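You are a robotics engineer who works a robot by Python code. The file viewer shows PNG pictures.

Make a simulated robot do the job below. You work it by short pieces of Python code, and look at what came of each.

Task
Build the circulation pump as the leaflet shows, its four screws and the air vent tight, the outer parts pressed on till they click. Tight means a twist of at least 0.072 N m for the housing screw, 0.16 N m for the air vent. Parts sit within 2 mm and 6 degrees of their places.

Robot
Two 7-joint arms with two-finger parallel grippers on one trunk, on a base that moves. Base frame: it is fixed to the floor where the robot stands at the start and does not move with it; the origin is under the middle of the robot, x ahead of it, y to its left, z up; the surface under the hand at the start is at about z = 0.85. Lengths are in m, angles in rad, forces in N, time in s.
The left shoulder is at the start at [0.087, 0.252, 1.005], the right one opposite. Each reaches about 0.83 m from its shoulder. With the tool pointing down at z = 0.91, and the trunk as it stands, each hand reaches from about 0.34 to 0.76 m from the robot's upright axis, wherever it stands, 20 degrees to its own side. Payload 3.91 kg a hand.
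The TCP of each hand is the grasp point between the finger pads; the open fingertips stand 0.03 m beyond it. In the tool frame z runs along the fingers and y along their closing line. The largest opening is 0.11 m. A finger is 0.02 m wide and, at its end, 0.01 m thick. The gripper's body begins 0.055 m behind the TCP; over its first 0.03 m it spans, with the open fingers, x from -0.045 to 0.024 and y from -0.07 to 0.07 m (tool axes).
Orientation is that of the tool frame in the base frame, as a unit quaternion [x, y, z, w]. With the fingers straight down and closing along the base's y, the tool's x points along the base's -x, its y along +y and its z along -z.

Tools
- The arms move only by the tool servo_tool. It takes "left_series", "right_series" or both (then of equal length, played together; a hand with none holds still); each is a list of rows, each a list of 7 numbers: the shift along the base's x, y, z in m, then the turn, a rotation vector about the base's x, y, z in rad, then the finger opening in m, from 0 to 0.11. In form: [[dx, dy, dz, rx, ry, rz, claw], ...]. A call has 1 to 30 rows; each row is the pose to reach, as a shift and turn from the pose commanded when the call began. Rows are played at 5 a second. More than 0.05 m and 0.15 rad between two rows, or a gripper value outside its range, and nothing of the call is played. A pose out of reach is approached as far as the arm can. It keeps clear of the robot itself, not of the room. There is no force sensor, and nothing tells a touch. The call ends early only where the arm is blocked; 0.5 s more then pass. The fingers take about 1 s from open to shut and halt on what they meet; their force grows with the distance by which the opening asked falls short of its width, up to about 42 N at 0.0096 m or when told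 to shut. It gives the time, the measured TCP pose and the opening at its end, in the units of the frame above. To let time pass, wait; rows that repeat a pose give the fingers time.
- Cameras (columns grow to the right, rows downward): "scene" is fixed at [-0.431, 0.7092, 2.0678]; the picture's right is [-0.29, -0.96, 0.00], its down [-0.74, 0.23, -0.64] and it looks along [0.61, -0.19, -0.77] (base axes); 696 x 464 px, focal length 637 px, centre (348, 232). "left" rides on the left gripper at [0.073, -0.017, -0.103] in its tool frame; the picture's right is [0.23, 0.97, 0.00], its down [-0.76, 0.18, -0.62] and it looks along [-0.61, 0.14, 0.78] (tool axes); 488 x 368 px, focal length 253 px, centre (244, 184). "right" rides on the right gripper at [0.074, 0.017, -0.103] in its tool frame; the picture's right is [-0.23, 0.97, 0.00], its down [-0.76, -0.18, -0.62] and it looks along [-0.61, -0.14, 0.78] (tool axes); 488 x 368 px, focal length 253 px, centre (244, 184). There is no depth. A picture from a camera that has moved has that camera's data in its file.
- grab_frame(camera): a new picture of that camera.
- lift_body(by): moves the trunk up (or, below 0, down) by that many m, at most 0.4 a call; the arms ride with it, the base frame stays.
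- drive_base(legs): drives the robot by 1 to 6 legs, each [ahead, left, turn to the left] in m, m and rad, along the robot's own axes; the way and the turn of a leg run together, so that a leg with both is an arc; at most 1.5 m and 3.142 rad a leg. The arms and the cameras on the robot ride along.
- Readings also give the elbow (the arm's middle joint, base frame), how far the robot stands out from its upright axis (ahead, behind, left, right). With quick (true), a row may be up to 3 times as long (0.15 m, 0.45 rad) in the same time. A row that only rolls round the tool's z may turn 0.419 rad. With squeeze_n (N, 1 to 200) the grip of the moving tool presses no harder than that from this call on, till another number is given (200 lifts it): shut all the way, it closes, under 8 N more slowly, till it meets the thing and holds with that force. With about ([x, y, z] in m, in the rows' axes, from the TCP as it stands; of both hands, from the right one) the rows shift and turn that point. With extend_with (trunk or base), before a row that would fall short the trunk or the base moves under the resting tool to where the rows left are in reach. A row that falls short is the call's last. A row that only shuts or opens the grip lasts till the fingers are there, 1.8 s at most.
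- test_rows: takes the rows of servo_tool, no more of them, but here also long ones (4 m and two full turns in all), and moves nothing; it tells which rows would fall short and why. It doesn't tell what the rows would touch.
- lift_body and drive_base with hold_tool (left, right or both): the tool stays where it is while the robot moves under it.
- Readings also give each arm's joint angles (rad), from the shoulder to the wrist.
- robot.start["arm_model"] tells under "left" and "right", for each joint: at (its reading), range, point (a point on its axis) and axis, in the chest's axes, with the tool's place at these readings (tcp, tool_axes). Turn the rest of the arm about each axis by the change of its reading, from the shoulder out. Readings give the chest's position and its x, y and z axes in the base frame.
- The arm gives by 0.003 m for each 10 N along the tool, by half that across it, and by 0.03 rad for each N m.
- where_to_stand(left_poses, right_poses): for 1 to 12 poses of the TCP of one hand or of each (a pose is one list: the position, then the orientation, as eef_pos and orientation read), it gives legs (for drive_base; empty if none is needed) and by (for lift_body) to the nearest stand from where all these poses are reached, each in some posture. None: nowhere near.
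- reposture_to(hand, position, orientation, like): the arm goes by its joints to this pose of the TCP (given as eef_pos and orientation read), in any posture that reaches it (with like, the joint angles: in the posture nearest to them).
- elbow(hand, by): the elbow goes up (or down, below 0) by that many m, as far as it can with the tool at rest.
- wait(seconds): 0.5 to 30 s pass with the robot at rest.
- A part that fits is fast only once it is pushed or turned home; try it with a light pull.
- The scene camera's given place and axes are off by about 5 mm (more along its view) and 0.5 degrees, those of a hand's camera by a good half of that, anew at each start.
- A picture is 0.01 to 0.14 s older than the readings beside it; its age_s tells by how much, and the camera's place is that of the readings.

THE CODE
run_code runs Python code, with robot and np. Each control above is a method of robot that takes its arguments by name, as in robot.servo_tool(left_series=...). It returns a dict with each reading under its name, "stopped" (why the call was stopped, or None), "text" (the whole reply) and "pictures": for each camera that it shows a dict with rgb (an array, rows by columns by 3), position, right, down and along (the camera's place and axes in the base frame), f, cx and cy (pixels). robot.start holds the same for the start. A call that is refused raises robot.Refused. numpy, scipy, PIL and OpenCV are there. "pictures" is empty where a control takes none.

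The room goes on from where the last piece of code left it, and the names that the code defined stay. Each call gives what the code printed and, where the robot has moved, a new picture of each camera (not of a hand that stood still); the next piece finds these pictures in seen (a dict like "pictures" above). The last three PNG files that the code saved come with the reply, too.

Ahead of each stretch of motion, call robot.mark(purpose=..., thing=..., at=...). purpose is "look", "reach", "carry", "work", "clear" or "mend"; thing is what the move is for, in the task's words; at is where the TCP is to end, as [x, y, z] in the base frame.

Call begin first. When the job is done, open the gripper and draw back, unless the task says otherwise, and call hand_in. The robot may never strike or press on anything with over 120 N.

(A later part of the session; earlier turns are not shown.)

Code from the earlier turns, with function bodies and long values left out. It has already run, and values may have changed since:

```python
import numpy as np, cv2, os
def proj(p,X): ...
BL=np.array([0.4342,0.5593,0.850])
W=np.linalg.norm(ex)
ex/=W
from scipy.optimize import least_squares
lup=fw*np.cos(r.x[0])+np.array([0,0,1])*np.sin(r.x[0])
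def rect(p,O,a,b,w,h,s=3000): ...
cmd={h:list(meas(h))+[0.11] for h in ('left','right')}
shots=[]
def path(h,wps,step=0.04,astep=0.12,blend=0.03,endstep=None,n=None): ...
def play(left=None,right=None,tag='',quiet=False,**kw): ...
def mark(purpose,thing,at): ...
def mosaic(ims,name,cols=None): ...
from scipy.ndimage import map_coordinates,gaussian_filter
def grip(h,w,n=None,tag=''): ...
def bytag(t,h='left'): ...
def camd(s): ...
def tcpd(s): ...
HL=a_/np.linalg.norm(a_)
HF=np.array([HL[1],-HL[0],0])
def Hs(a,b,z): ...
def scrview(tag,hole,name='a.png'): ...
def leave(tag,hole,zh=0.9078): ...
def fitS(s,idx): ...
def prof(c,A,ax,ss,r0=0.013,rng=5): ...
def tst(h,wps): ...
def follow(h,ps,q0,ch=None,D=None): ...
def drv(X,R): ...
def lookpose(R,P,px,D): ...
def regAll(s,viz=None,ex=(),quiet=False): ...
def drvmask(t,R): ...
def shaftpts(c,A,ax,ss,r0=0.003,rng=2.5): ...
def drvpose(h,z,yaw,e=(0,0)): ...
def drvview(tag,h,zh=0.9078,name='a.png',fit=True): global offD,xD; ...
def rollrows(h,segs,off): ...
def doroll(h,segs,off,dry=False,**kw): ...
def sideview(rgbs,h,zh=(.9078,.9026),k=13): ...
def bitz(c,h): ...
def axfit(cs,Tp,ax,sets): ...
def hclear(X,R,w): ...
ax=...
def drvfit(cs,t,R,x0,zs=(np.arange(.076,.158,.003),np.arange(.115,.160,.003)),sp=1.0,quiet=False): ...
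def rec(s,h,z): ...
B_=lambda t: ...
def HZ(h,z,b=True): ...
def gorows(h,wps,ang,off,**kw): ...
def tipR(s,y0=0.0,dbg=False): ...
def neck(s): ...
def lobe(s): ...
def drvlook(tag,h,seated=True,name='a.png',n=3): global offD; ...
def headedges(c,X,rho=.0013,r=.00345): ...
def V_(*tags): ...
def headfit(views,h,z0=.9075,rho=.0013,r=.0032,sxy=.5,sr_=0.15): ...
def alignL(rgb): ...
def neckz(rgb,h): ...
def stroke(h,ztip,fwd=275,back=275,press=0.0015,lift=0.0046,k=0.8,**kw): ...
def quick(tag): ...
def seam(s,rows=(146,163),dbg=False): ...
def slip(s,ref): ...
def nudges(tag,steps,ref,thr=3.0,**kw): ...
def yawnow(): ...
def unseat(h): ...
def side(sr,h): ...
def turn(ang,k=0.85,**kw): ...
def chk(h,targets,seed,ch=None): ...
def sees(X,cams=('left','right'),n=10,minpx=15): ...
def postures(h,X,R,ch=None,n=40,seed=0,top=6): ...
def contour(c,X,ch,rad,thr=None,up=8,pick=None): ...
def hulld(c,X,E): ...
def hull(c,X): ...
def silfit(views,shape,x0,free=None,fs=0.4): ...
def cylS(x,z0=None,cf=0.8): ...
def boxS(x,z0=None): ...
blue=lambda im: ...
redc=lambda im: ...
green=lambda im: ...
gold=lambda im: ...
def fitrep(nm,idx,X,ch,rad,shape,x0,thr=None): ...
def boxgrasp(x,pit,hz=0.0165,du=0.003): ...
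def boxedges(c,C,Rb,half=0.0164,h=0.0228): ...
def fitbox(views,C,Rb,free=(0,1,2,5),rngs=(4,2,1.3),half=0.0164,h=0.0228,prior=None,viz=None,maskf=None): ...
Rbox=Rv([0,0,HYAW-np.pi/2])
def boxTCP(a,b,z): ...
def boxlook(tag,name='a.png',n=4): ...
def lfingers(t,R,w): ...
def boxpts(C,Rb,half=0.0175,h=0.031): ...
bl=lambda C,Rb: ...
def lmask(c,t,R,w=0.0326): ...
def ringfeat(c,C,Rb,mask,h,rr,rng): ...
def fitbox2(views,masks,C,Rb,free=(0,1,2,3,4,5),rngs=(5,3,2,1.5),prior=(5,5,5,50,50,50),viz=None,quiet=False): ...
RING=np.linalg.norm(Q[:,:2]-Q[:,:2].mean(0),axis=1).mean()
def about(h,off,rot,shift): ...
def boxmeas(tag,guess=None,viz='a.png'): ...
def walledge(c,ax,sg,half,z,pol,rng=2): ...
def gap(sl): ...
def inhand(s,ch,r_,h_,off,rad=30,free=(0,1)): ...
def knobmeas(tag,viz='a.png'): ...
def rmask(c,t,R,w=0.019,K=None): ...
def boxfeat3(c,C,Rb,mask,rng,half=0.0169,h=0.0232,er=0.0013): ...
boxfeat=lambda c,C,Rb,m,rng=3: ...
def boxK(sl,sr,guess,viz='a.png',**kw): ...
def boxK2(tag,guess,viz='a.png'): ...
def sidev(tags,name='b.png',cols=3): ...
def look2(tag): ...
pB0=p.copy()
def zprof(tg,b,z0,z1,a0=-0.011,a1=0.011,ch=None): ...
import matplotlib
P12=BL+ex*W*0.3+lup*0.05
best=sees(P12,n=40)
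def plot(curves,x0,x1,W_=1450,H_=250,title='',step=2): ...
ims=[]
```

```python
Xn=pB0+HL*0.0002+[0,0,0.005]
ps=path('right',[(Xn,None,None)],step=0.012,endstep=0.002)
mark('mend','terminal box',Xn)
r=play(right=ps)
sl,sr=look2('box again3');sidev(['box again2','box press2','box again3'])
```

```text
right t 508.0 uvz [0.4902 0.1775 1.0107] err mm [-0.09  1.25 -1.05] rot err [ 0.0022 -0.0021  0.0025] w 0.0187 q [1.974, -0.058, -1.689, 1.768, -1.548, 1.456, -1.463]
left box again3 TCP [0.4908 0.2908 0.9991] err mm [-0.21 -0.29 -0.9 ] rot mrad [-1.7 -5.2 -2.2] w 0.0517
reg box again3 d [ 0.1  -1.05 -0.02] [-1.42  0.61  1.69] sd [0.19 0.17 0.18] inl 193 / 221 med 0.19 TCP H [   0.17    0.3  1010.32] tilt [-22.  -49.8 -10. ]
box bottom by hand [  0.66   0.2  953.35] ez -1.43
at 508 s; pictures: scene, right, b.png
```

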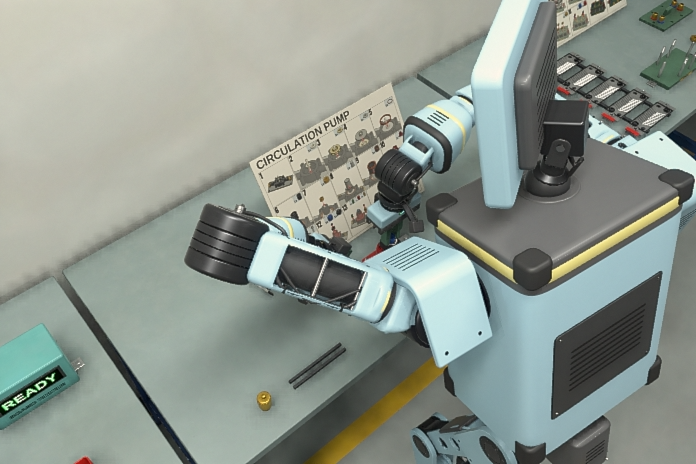

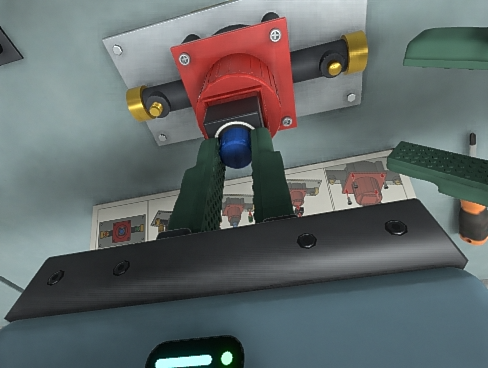

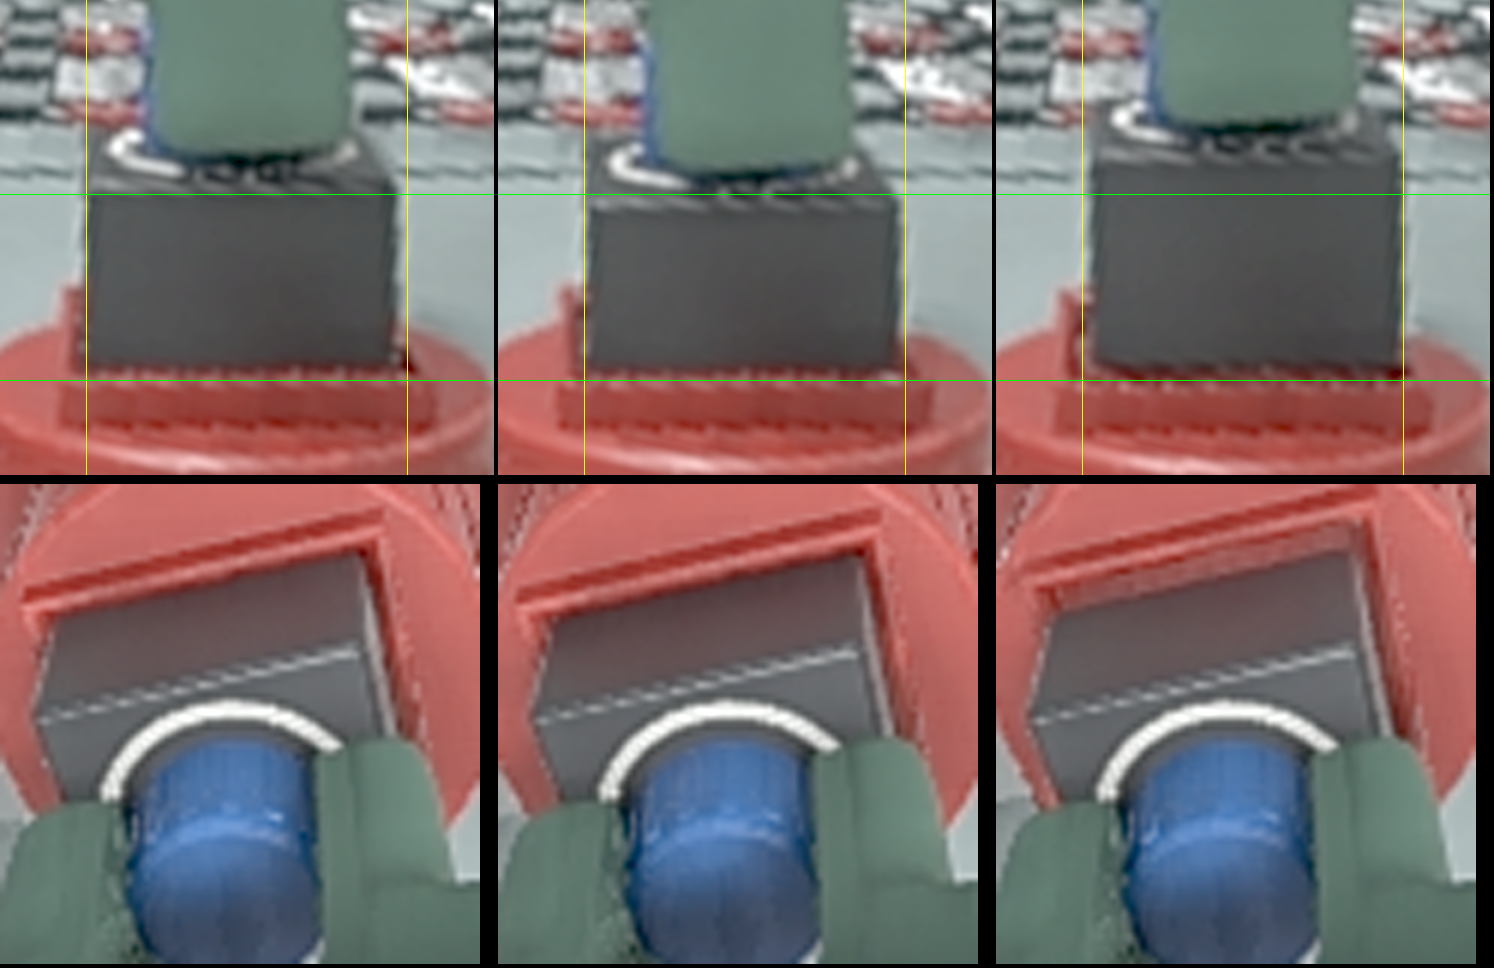

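```python
p,R,w=cmd['right']
ps=[(p-HF*0.0004+[0,0,-d],R,0.0) for d in (0.0005,0.0017,0.003,0.004,0.0046)]
r=play(right=ps)
sl,sr=look2('box again4')
r=grip('right',0.024,200)
sl,sr=look2('box free');sidev(['box press2','box again4','box free'])
def bevel(tg):
    z,a=zprof(tg,0.0169,0.940,0.985);g=a[:,1];z=z*1e3
    pk=lambda lo,hi:z[(z>lo)&(z<hi)][np.argmax(g[(z>lo)&(z<hi)])]
    m=(z>969)&(z<975);gg=g[m][::-1];zz=z[m][::-1];i=[k for k in range(1,len(gg)-1) if gg[k]>gg[k-1] and gg[k]>=gg[k+1] and gg[k]>gg[:k].min()+3]
    return round(zz[i[0]]-pk(941,945),2) if i else None
for tg in ('knob over','knob press','box again2','box press2','box again4','box free'): print(tg,bevel(tg))
```

```text
right t 509.2 uvz [0.4889 0.1781 1.0084] err mm [-0.93  1.91  1.25] rot err [0.0034 0.0022 0.0025] w 0.0187 q [1.967, -0.059, -1.695, 1.766, -1.553, 1.45, -1.461]
left box again4 TCP [0.4906 0.2908 0.9991] err mm [-0.45 -0.35 -0.89] rot mrad [-1.8 -5.2 -2.1] w 0.0517
reg box again4 d [ 0.09 -0.68 -0.88] [-0.97  0.71  1.52] sd [0.18 0.17 0.18] inl 196 / 225 med 0.22 TCP H [  -0.2     0.64 1006.91] tilt [-19.8 -46.9 -11.2]
box bottom by hand [  0.12   0.66 949.93] ez -0.24
right t 510.0 uvz [0.4908 0.1766 1.0074] err mm [0.93 0.42 0.25] rot err [0.0054 0.0026 0.0006] w 0.0239 q [1.965, -0.058, -1.696, 1.766, -1.555, 1.449, -1.463]
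left box free TCP [0.4907 0.2908 0.999 ] err mm [-0.34 -0.34 -0.99] rot mrad [-1.8 -5.1 -2.1] w 0.0517
reg box free d [-0.62 -0.53 -0.9 ] [-0.61  0.89  0.61] sd [0.18 0.19 0.19] inl 155 / 216 med 0.25 TCP H [   0.69   -0.32 1005.9 ] tilt [-18.  -47.1 -13.6]
box bottom by hand [  1.03  -0.2  948.93] ez -1.25
knob over 27.8
knob press 27.7
box again2 28.8
box press2 27.4
box again4 28.7
box free 28.9
at 510 s; pictures: scene, right, b.png
```

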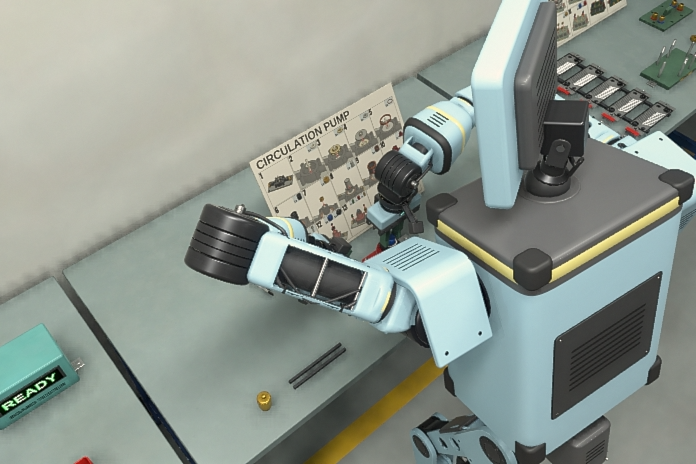

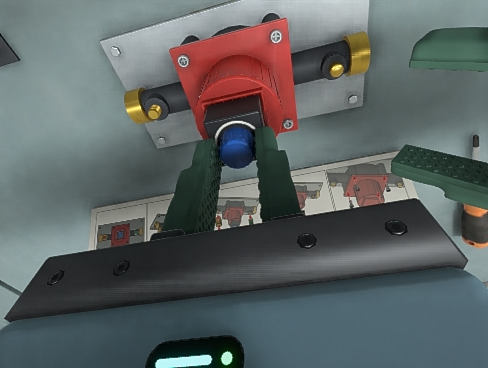

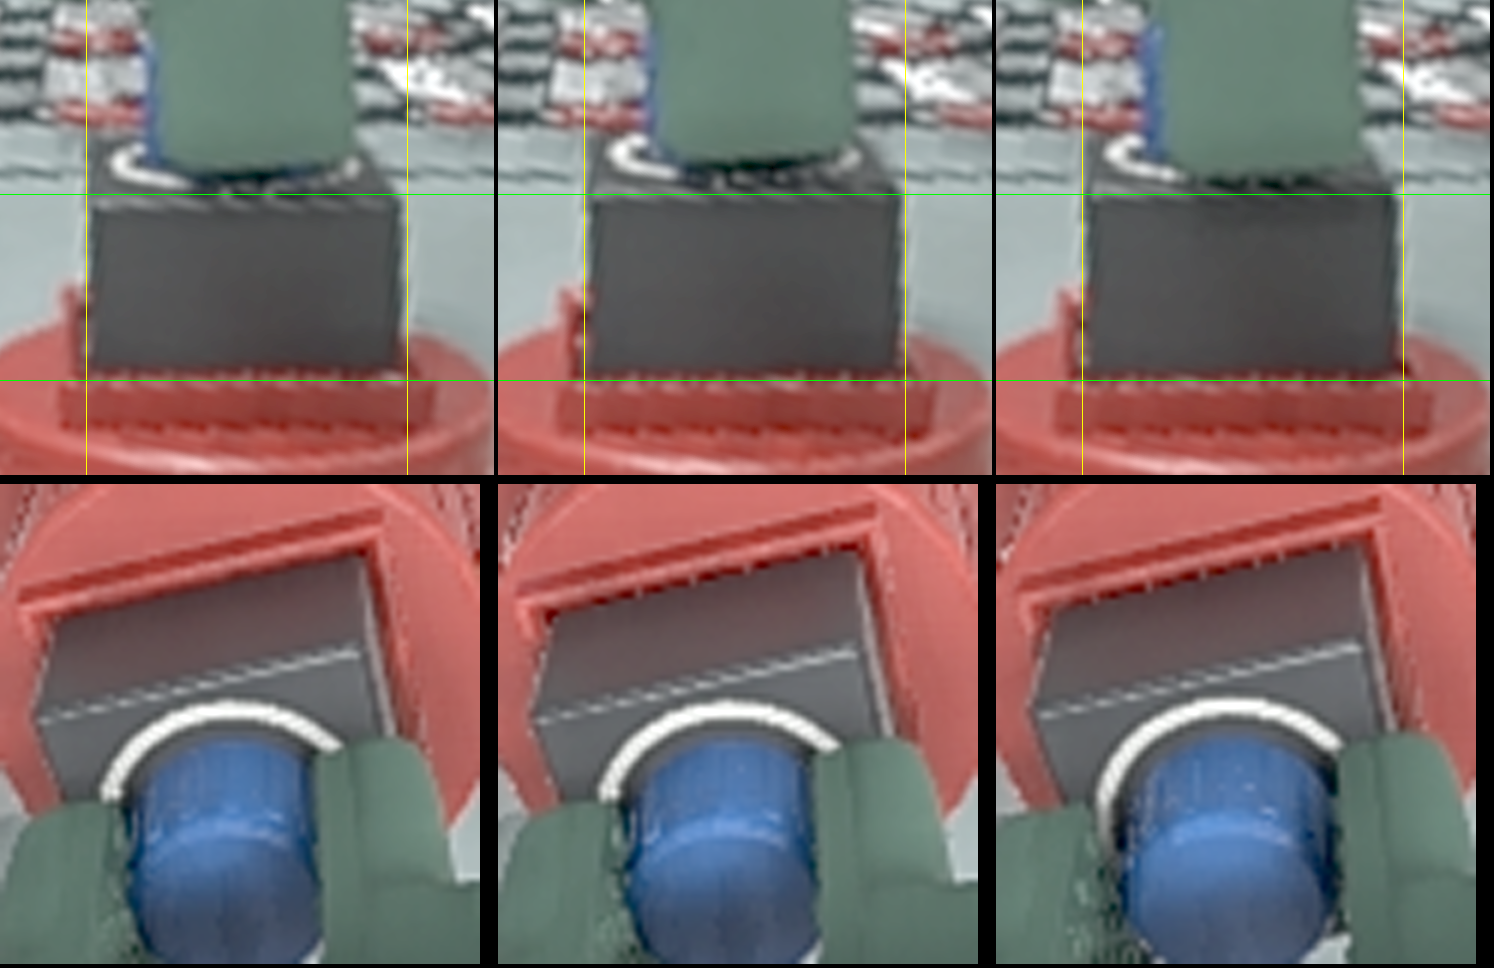

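```python
tipoff=np.array([0,0,0.03])
rot=0.047*HL+0.019*HF
p1=about('right',tipoff,rot/2,np.array([0,0,-0.001])+HL*0.0001)
p2=about('right',tipoff,rot,np.array([0,0,-0.0025])+HL*0.0002-HF*0.0006)
ps=[p1,p2]+[(p2[0]+[0,0,-d],p2[1],0.024) for d in (0.002,0.005,0.008,0.011,0.013)]
mark('work','terminal box',ps[-1][0])
r=play(right=ps)
sl,sr=look2('box press3');print(bevel('box press3'))
```

```text
right t 511.6 uvz [0.4904 0.1766 1.0024] err mm [-0.23  0.74 10.71] rot err [ 0.0013 -0.0022  0.0043] w 0.0231 q [1.939, -0.051, -1.689, 1.738, -1.529, 1.443, -1.503]
left box press3 TCP [0.4897 0.29   0.9996] err mm [-1.33 -1.09 -0.44] rot mrad [-1.4 -4.6 -2. ] w 0.0517
reg box press3 d [ 0.18 -0.24 -0.22] [-0.96  0.31  1.24] sd [0.17 0.16 0.18] inl 187 / 227 med 0.18 TCP H [   0.44   -0.21 1001.79] tilt [ -2.4  -2.  -10. ]
box bottom by hand [ -1.8    0.79 944.86] ez 10.1
30.4
at 512 s; pictures: scene, right
```

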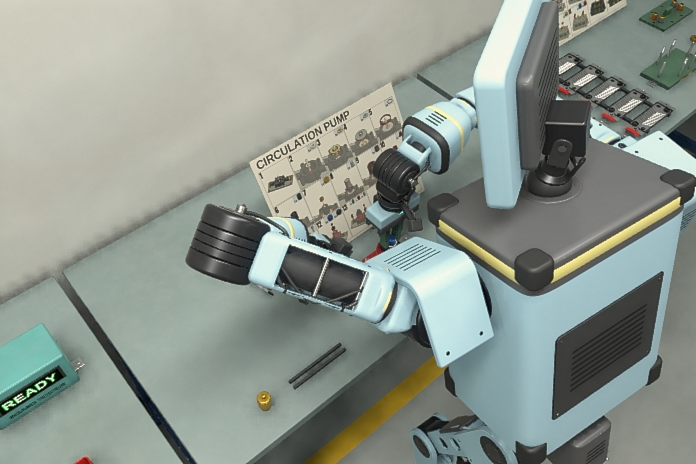

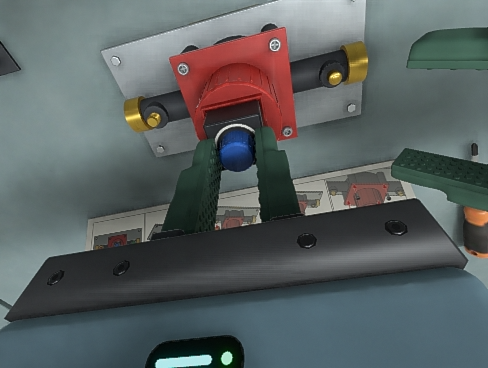

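```python
p,R,w=cmd['right'];pn=p+[0,0,0.0135]
r=play(right=[(p+(pn-p)*f,R,0.024) for f in (0.35,0.7,0.92,1.0)])
sl,sr=look2('box off3');print(bevel('box off3'));sidev(['box free','box press3','box off3'])
t,R=tcpd(sr);print('knob in fingers',inhand(sr,blue,0.01,0.013,np.array([0.0005,0,(t[2]-0.9722)])))
```

```text
right t 512.8 uvz [0.491  0.177  1.0038] err mm [ 0.29  1.17 -1.39] rot err [ 0.0013 -0.0022  0.0043] w 0.0235 q [1.944, -0.049, -1.684, 1.744, -1.525, 1.447, -1.499]
left box off3 TCP [0.49   0.2906 1.0001] err mm [-1.02 -0.53  0.11] rot mrad [-2.9 -3.6 -2.4] w 0.0517
reg box off3 d [-0.38 -0.51 -0.5 ] [-0.7   0.61  1.74] sd [0.17 0.17 0.18] inl 191 / 229 med 0.19 TCP H [   0.9     0.52 1003.65] tilt [-3.4 -2.1 -9.9]
box bottom by hand [ -1.34   1.46 946.73] ez -1.54
27.5
knob in fingers (array([ 1.62, -0.44, 31.45]), np.float64(0.5))
at 513 s; pictures: scene, b.png
```

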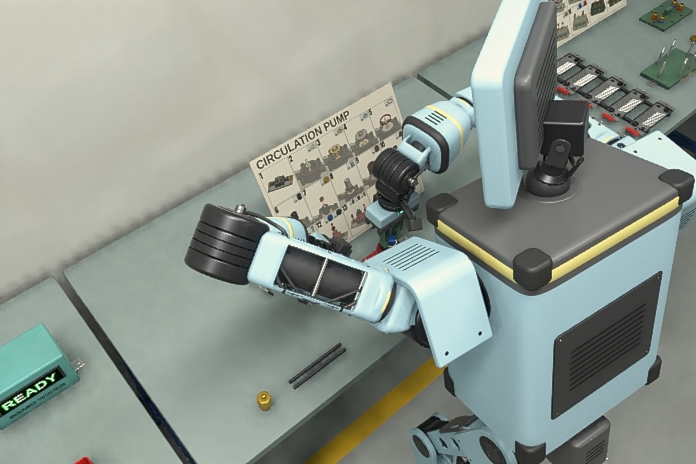

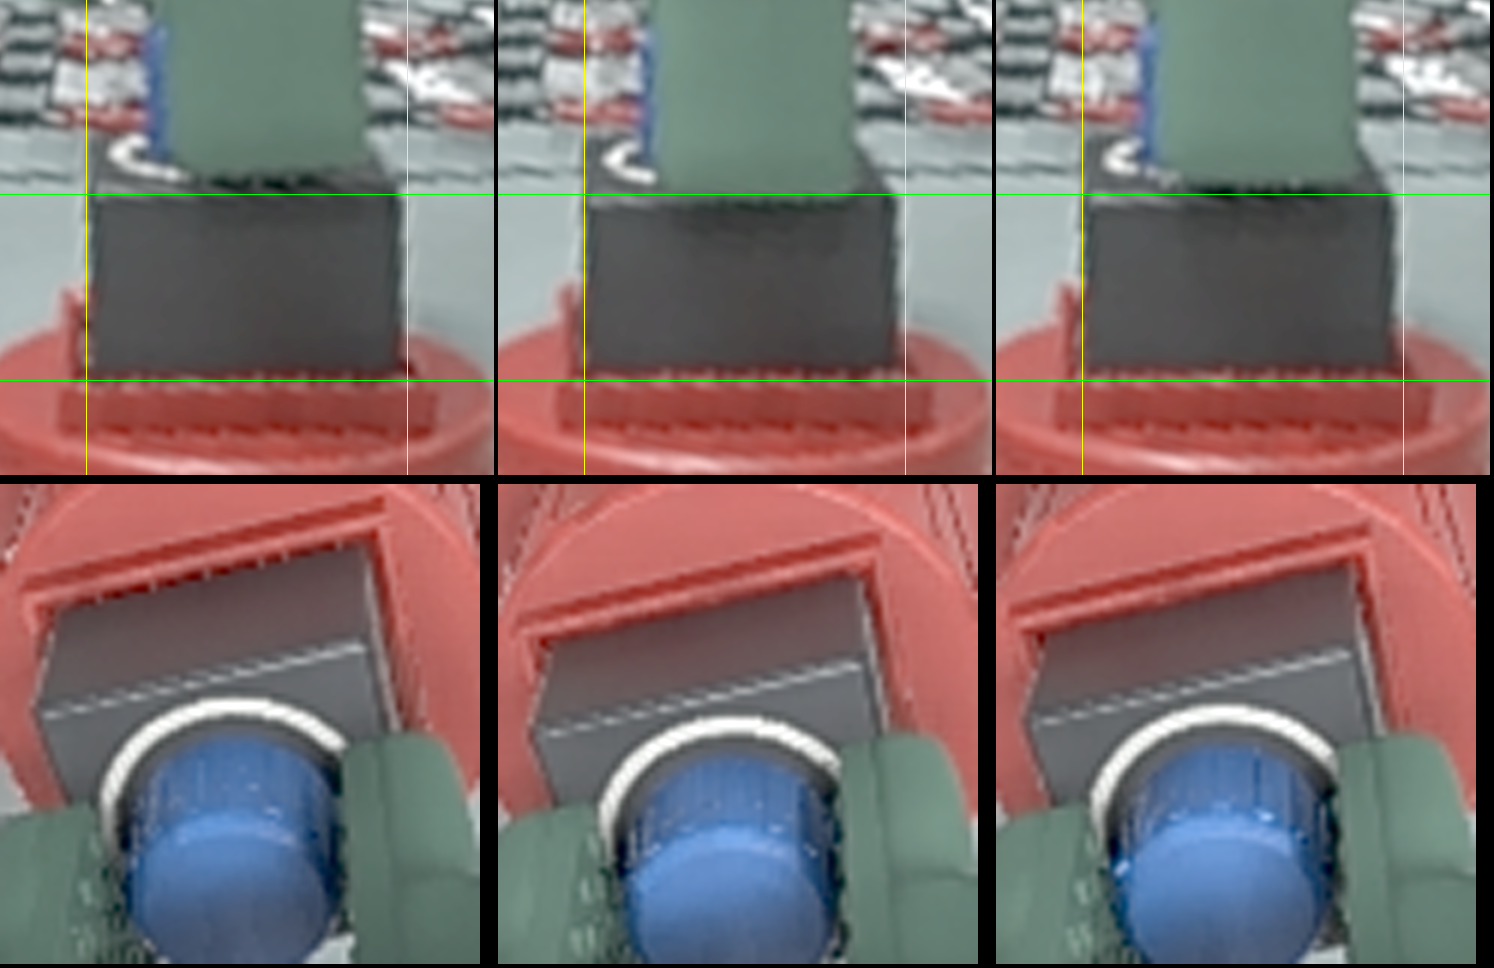

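```python
p,R,w=cmd['right']
mark('work','blue knob',p+[0,0,0.004])
r=grip('right',0.0,1.5)
sl,sr=look2('box grip3')
r=play(right=[(p+[0,0,d],R,0.0) for d in (0.001,0.002,0.003,0.004)])
sl,sr=look2('box pull3');print(bevel('box pull3'));sidev(['box off3','box grip3','box pull3'])
```

```text
right t 514.1 uvz [0.491  0.1767 1.0042] err mm [ 0.35  0.81 -0.99] rot err [ 0.0013 -0.0022  0.0043] w 0.0197 q [1.944, -0.047, -1.684, 1.745, -1.525, 1.447, -1.497]
left box grip3 TCP [0.49   0.2906 0.9998] err mm [-1.06 -0.51 -0.19] rot mrad [-2.9 -3.4 -2.4] w 0.0517
reg box grip3 d [-0.39 -0.51 -0.39] [-0.77  0.66  1.4 ] sd [0.18 0.16 0.18] inl 200 / 228 med 0.19 TCP H [   0.93    0.17 1004.19] tilt [ -3.5  -2.5 -10.6]
box bottom by hand [ -1.28   1.1  947.26] ez -1.0
right t 515.4 uvz [0.4892 0.1759 1.0083] err mm [-1.5   0.1  -0.89] rot err [ 0.0013 -0.0022  0.0043] w 0.0193 q [1.951, -0.044, -1.676, 1.751, -1.518, 1.454, -1.497]
left box pull3 TCP [0.4901 0.2906 0.9998] err mm [-0.96 -0.51 -0.18] rot mrad [-3.  -3.4 -2.4] w 0.0517
reg box pull3 d [ 0.45 -0.14 -0.07] [-0.78  0.03  1.64] sd [0.18 0.17 0.18] inl 206 / 231 med 0.2 TCP H [   0.32   -0.81 1008.73] tilt [-4.1 -1.9 -9.3]
box bottom by hand [ -1.93   0.08 951.8 ] ez -0.46
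None
at 515 s; pictures: scene, right, b.png
```

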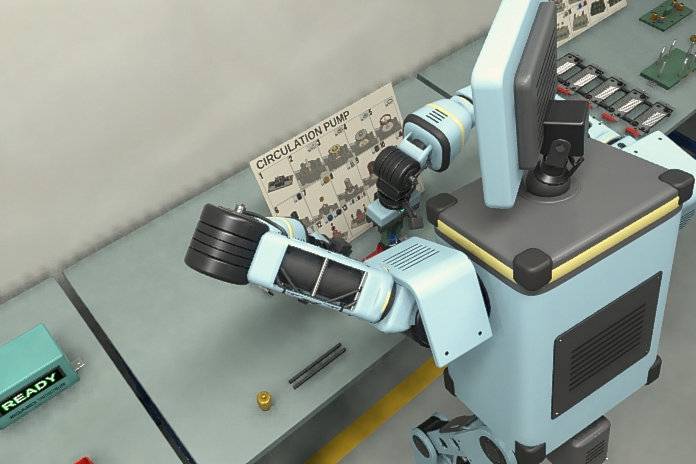

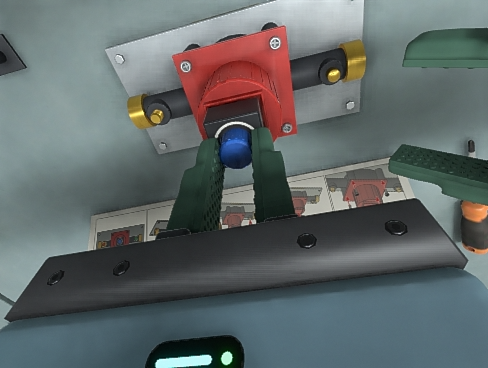

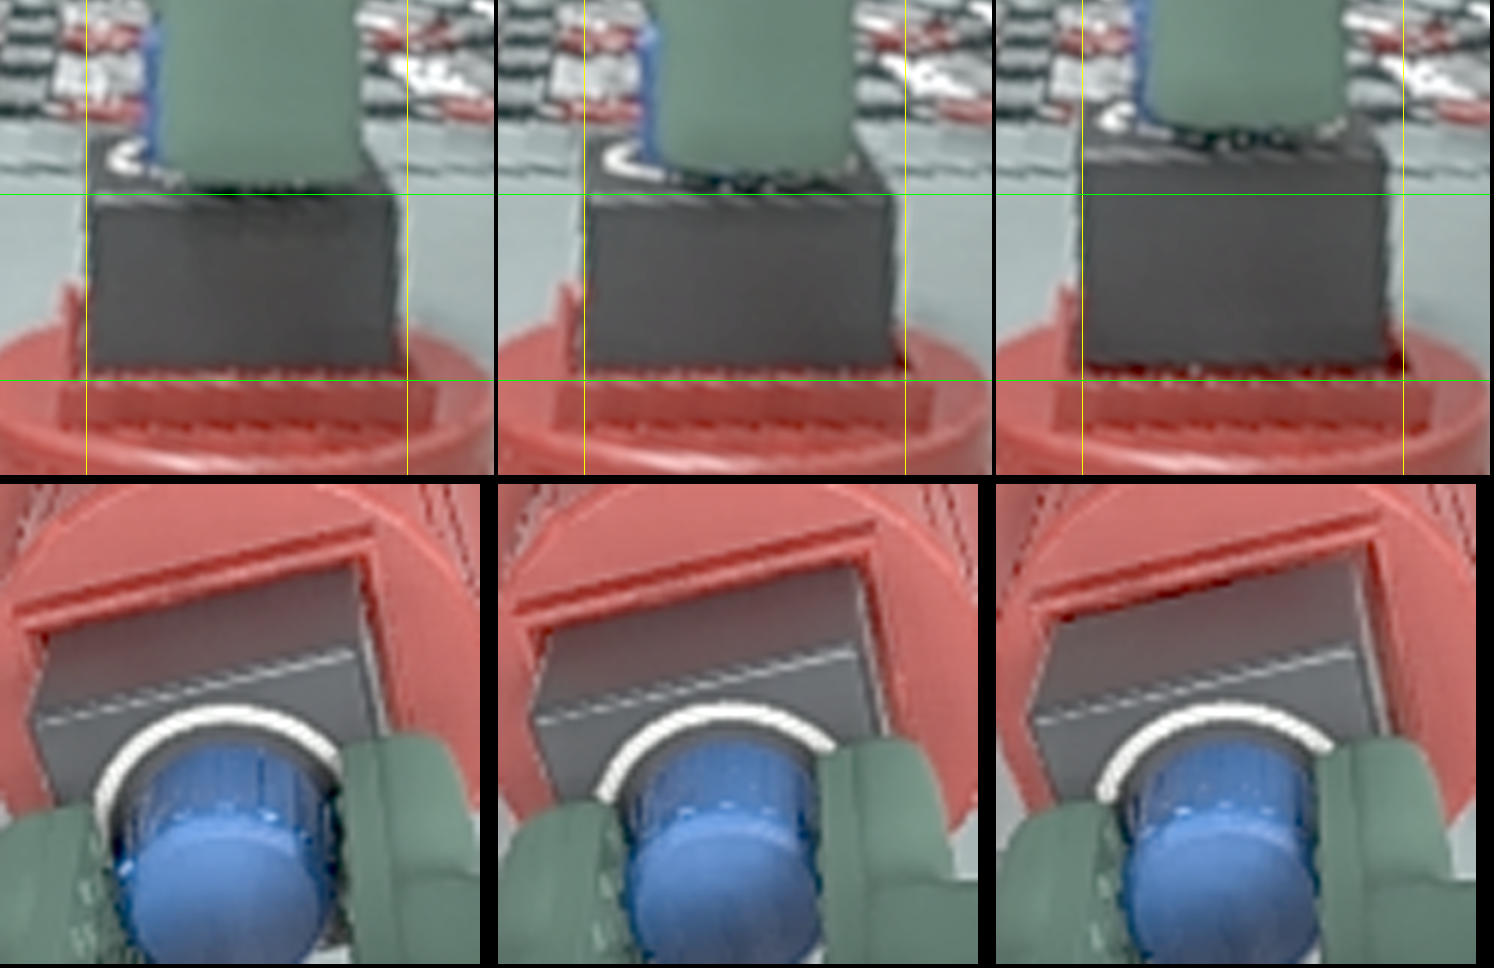

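```python
def aprof(tg,b,z0,z1):
    c_=camd(bytag(tg,'left'));a=rect(dict(c_,rgb=c_['rgb'].astype(np.float32)),Hs(-0.034,b,z1),HF,np.array([0,0,-1.]),0.068,z1-z0,20000).mean(0)
    return np.arange(len(a))/20-34,a
def cross(x,y,lo,hi):
    m=(x>lo)&(x<hi);d=np.abs(np.gradient(gaussian_filter(y,4)))[m];w=np.clip(d-0.5*d.max(),0,None);return (x[m]*w).sum()/w.sum()
for tg in ('knob over','knob over2','knob in1','knob press','box again2','box press2','box again4','box free','box press3','box off3','box grip3','box pull3'):
    x,a=aprof(tg,0.0169,0.962,0.968);e=[cross(x,a[:,1],-20,-14),cross(x,a[:,1],14,20)]
    x,a=aprof(tg,0.0,0.925,0.935);f=[cross(x,a[:,1],-33.5,-27),cross(x,a[:,1],27,33.5)]
    print('%-11s'%tg,'box mid',round(np.mean(e),2),'width',round(e[1]-e[0],2),'housing mid',round(np.mean(f),2),'rel',round(np.mean(e)-np.mean(f),2),'level',bevel(tg))
```

```text
knob over   box mid -0.42 width 33.22 housing mid -0.31 rel -0.11 level 27.8
knob over2  box mid -0.36 width 33.26 housing mid -0.16 rel -0.2 level 27.8
knob in1    box mid -0.48 width 33.21 housing mid -0.49 rel 0.01 level 27.7
knob press  box mid -0.43 width 33.25 housing mid -0.36 rel -0.07 level 27.7
box again2  box mid -0.7 width 33.17 housing mid -0.41 rel -0.29 level 28.8
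box press2  box mid -0.19 width 33.33 housing mid -0.5 rel 0.31 level 27.4
box again4  box mid -0.04 width 33.3 housing mid -0.32 rel 0.27 level 28.7
box free    box mid -0.15 width 33.19 housing mid -0.44 rel 0.29 level 28.9
box press3  box mid -0.49 width 33.27 housing mid -0.43 rel -0.06 level 30.4
box off3    box mid -0.45 width 33.19 housing mid -0.32 rel -0.13 level 27.5
box grip3   box mid -0.59 width 33.24 housing mid -0.4 rel -0.19 level 27.7
box pull3   box mid -1.02 width 33.05 housing mid -0.46 rel -0.55 level None
at 515 s; pictures: none, as the robot has not moved
```

```python
p,R,w=cmd['right']
mark('mend','terminal box',p+[0,0,0.001])
r=grip('right',0.0,42)
Xn=p+[0,0,0.0012]+HF*0.0004+HL*0.0003
ps=path('right',[(p+[0,0,0.022],None,None)],step=0.011,endstep=0.005)
sv=list(cmd['right']);cmd['right']=list(ps[-1]);ps2=path('right',[(Xn,None,None)],step=0.011,endstep=0.002);cmd['right']=sv
r=play(right=ps+ps2)
sl,sr=look2('box again5');sidev(['box off3','box pull3','box again5'])
def lat(tg):
    x,a=aprof(tg,0.0169,0.962,0.968);e=[cross(x,a[:,1],-20,-14),cross(x,a[:,1],14,20)]
    x,a=aprof(tg,0.0,0.925,0.935);f=[cross(x,a[:,1],-33.5,-27),cross(x,a[:,1],27,33.5)]
    print(tg,'rel a',round(np.mean(e)-np.mean(f),2),'level',bevel(tg))
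lat('box again5')
```

```text
right t 515.9 uvz [0.4893 0.1759 1.0083] err mm [-1.41  0.06 -0.89] rot err [ 0.0017 -0.0042  0.0043] w 0.0188 q [1.951, -0.044, -1.676, 1.751, -1.518, 1.454, -1.497]
right t 517.9 uvz [0.4897 0.1783 1.0108] err mm [-1.38  2.2   0.41] rot err [ 0.0013 -0.0022  0.0043] w 0.0188 q [1.951, -0.047, -1.672, 1.747, -1.517, 1.459, -1.497]
left box again5 TCP [0.4901 0.2906 0.9997] err mm [-0.93 -0.46 -0.29] rot mrad [-2.9 -3.3 -2.3] w 0.0517
reg box again5 d [-0.5  -1.41 -0.52] [-1.63  0.93  1.16] sd [0.18 0.17 0.19] inl 205 / 234 med 0.18 TCP H [   0.29    0.68 1010.17] tilt [-4.2 -1.7 -9.6]
box bottom by hand [ -1.98   1.57 953.24] ez -0.22
box again5 rel a -0.59 level None
at 518 s; pictures: scene, b.png
```

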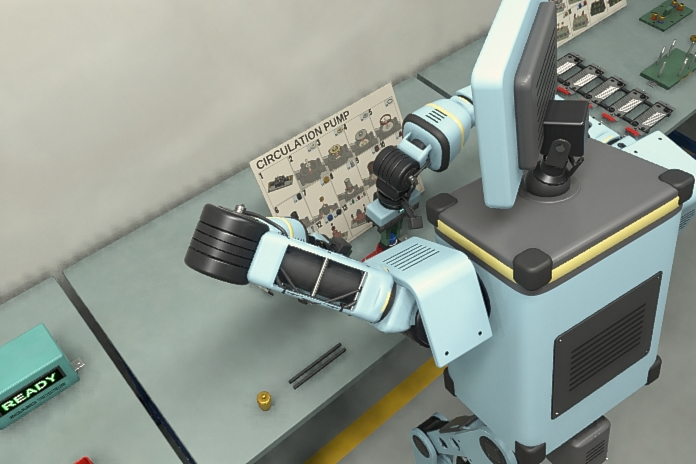

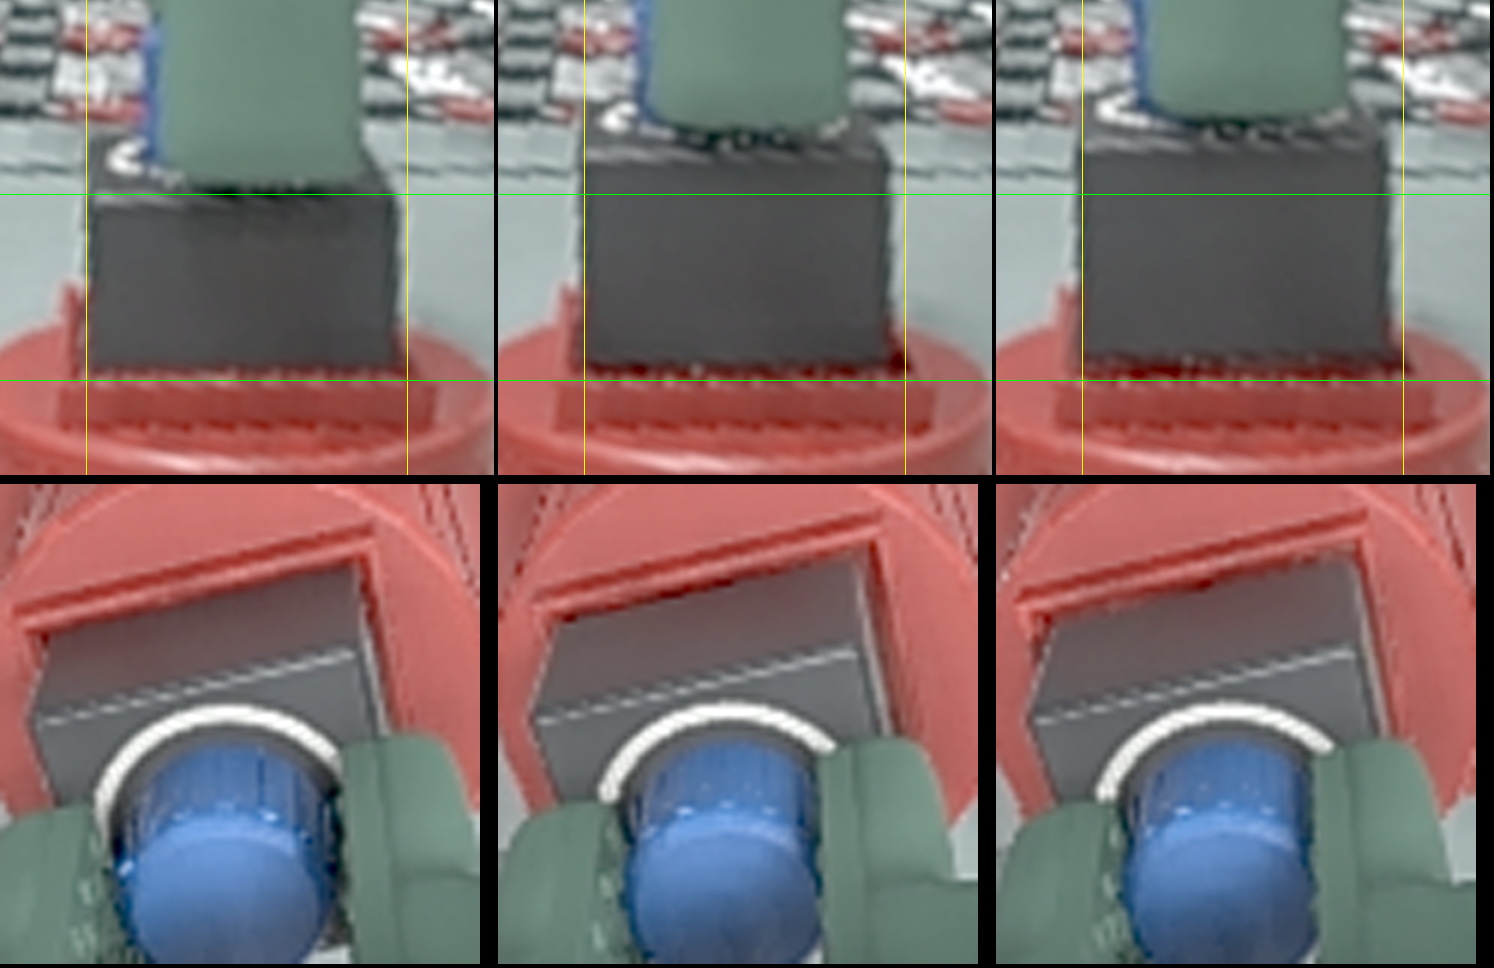

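```python
p,R,w=cmd['right']
ps=[(p+HF*0.0004-HL*0.0004+[0,0,-d],R,0.0) for d in (0.0005,0.0017,0.003,0.004,0.0045)]
r=play(right=ps)
r=grip('right',0.024,200)
sl,sr=look2('box free2');lat('box free2');sidev(['box free','box off3','box free2'])
```

```text
right t 519.1 uvz [0.4913 0.1764 1.006 ] err mm [-0.12  0.67  0.11] rot err [ 0.0013 -0.0022  0.0043] w 0.0188 q [1.943, -0.047, -1.679, 1.745, -1.525, 1.452, -1.499]
right t 519.9 uvz [0.4912 0.1764 1.0059] err mm [-0.22  0.71  0.01] rot err [ 0.0013 -0.0022  0.0043] w 0.0239 q [1.943, -0.047, -1.679, 1.745, -1.525, 1.452, -1.497]
left box free2 TCP [0.49   0.2906 0.9997] err mm [-1.   -0.49 -0.29] rot mrad [-2.9 -3.3 -2.3] w 0.0517
reg box free2 d [-0.47 -0.61 -0.71] [-0.84  0.91  1.4 ] sd [0.17 0.17 0.19] inl 204 / 227 med 0.19 TCP H [   0.81   -0.   1005.41] tilt [-3.9 -2.  -9.8]
box bottom by hand [ -1.43   0.91 948.48] ez -0.48
box free2 rel a -0.13 level 28.8
at 520 s; pictures: scene, right, b.png
```

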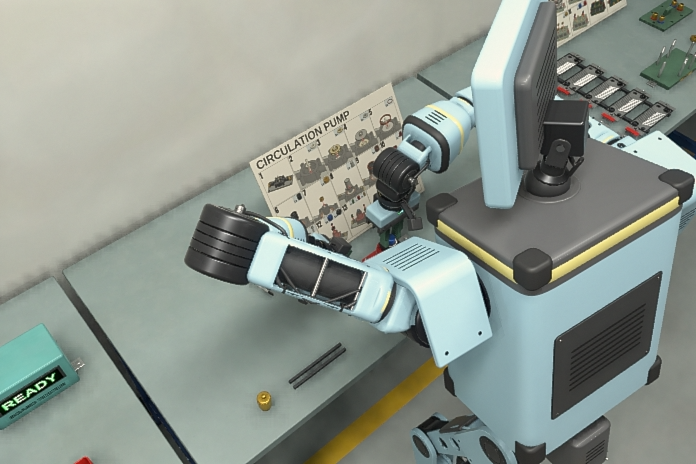

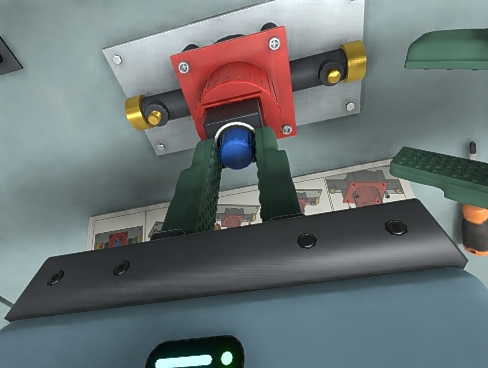

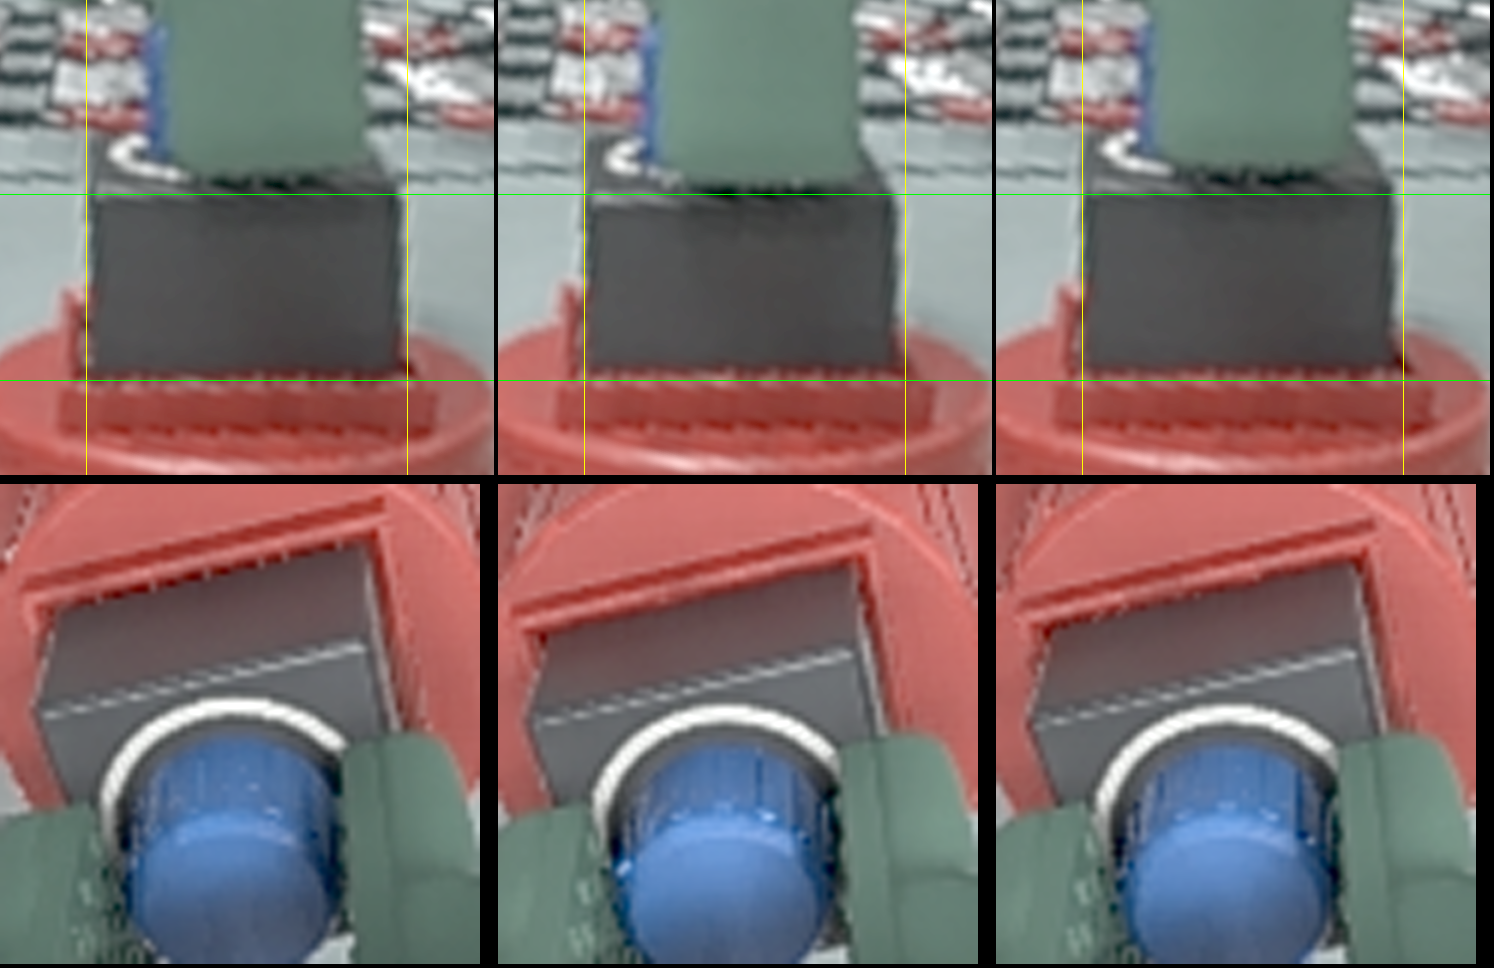

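```python
p,R,w=cmd['right'];pF=p.copy()
mark('work','terminal box',p+[0,0,-0.0036])
def boxlevel(tg):
    # height of the box's top edge near the front left corner, beside the finger, over the housing's rim
    z,a=zprof(tg,0.0169,0.940,0.985,a0=-0.015,a1=-0.010);g=a[:,1];z=z*1e3;m=(z>969)&(z<973.2)
    z2,a2=zprof(tg,0.0169,0.940,0.985);m2=(z2>0.941)&(z2<0.945)
    return round(z[m][np.argmax(g[m])]-1e3*z2[m2][np.argmax(a2[m2,1])],2)
print([(tg,boxlevel(tg)) for tg in ('knob over','box free','box press3','box off3','box free2')])
for k,ds in enumerate(((0.0015,0.003,0.004),(0.005,0.006),(0.0075,0.009))):
    r=play(right=[(pF+[0,0,-d],R,0.024) for d in ds],quiet=True)
    sl,sr=look2('box step%d'%k);print('   level',boxlevel('box step%d'%k))
    if tcpd(sr)[0][2]<1.0022: break
```

```text
[('knob over', np.float64(30.2)), ('box free', np.float64(29.2)), ('box press3', np.float64(30.0)), ('box off3', np.float64(28.0)), ('box free2', np.float64(29.1))]
left box step0 TCP [0.49   0.2906 0.9996] err mm [-1.05 -0.47 -0.39] rot mrad [-2.9 -2.2 -3.3] w 0.0517
reg box step0 d [ 0.18  0.23 -0.7 ] [-0.95  0.34  1.26] sd [0.17 0.16 0.18] inl 200 / 227 med 0.18 TCP H [   0.38   -0.1  1002.08] tilt [-2.  -3.3 -9.3]
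box bottom by hand [ -1.79   0.92 945.15] ez 0.19
   level 30.0
at 521 s; pictures: scene, right
```

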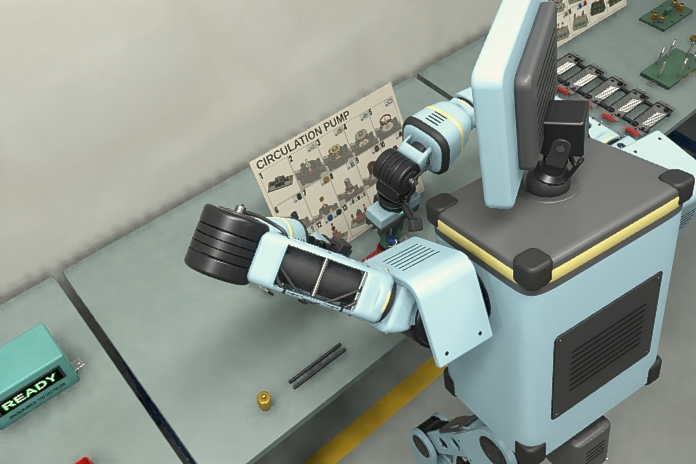

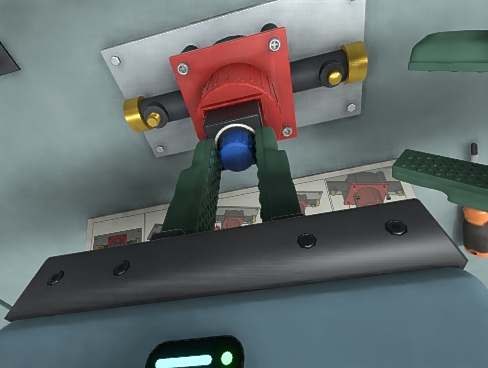

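```python
def ringz(tg):
    s=bytag(tg,'right');c_=camd(s);t,R=tcpd(s);Cc=Hs(-0.0003,-0.0004,0.9483)
    M=rmask(c_,t,R,s['w']);D=[np.array(z) for z in zip(*ringfeat(c_,Cc,Rbox,M,0.0232,RING,2.5))]
    f=least_squares(lambda y:((proj(c_,Hs(-0.0003,y[1]*1e-3,y[0]*1e-3)+D[0]@Rbox.T)-D[2])*D[1]).sum(1),[948.,0],loss='cauchy',f_scale=0.4);return np.round(f.x,2),len(D[0])
for tg in ('knob over2','knob press','box free','box press3','box off3','box grip3','box free2','box step0'): print(tg,ringz(tg))
sidev(['box free2','box step0','box press3'])
```

```text
knob over2 (array([949.33,   0.14]), 20)
knob press (array([948.73,  -0.08]), 14)
box free (array([951.34,  -0.14]), 18)
box press3 (array([948.23,  -0.11]), 14)
box off3 (array([948.31,   0.02]), 15)
box grip3 (array([948.68,  -0.05]), 14)
box free2 (array([950.21,  -0.08]), 17)
box step0 (array([948.31,  -0.06]), 15)
at 521 s; pictures: b.png
```

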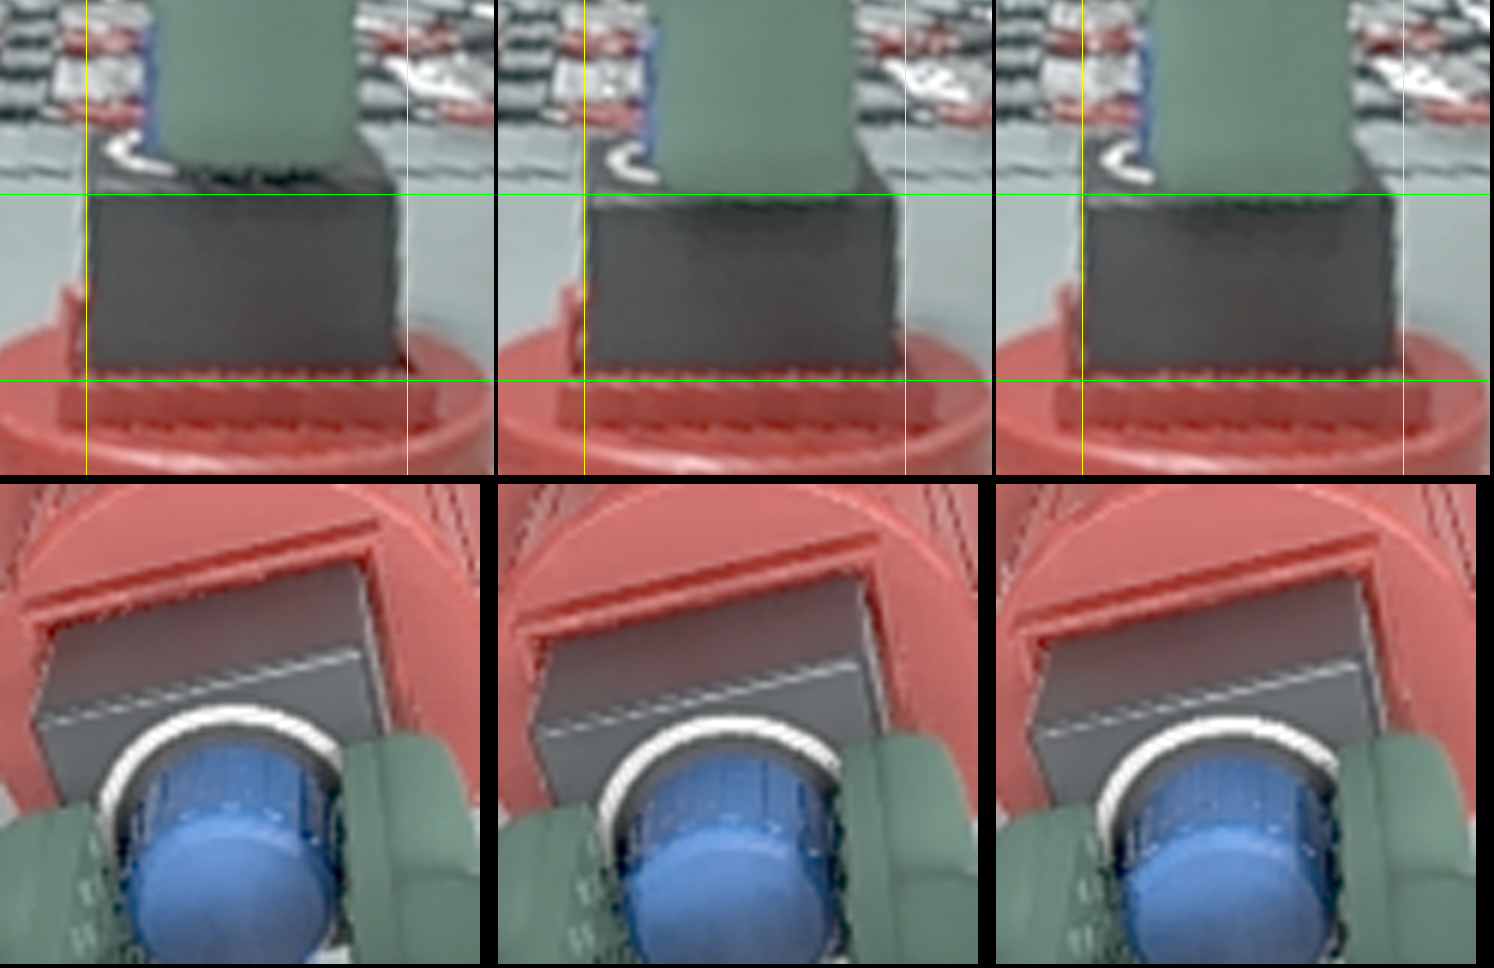

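```python
ps=[(pF+[0,0,-d],R,0.024) for d in (0.007,0.0105,0.014,0.016,0.012,0.007,0.003,0.0005)]
mark('work','terminal box',pF+[0,0,-0.0036])
r=play(right=ps)
sl,sr=look2('box off4');lat('box off4');print(ringz('box off4'))
```

```text
right t 522.9 uvz [0.4905 0.1752 1.0054] err mm [-0.97 -0.49  0.01] rot err [ 0.0017 -0.0042  0.0043] w 0.0239 q [1.941, -0.045, -1.679, 1.747, -1.529, 1.452, -1.497]
left box off4 TCP [0.49   0.2906 1.0001] err mm [-1.05 -0.47  0.07] rot mrad [-2.9 -3.6 -2.4] w 0.0517
reg box off4 d [ 0.12 -0.57 -0.63] [-1.    0.23  1.39] sd [0.18 0.17 0.19] inl 191 / 227 med 0.18 TCP H [   0.57   -0.55 1004.41] tilt [ -3.4  -4.1 -10.1]
box bottom by hand [ -1.56   0.39 947.48] ez -0.98
box off4 rel a 0.03 level 27.7
(array([948.31,  -0.14]), 16)
at 523 s; pictures: scene
```

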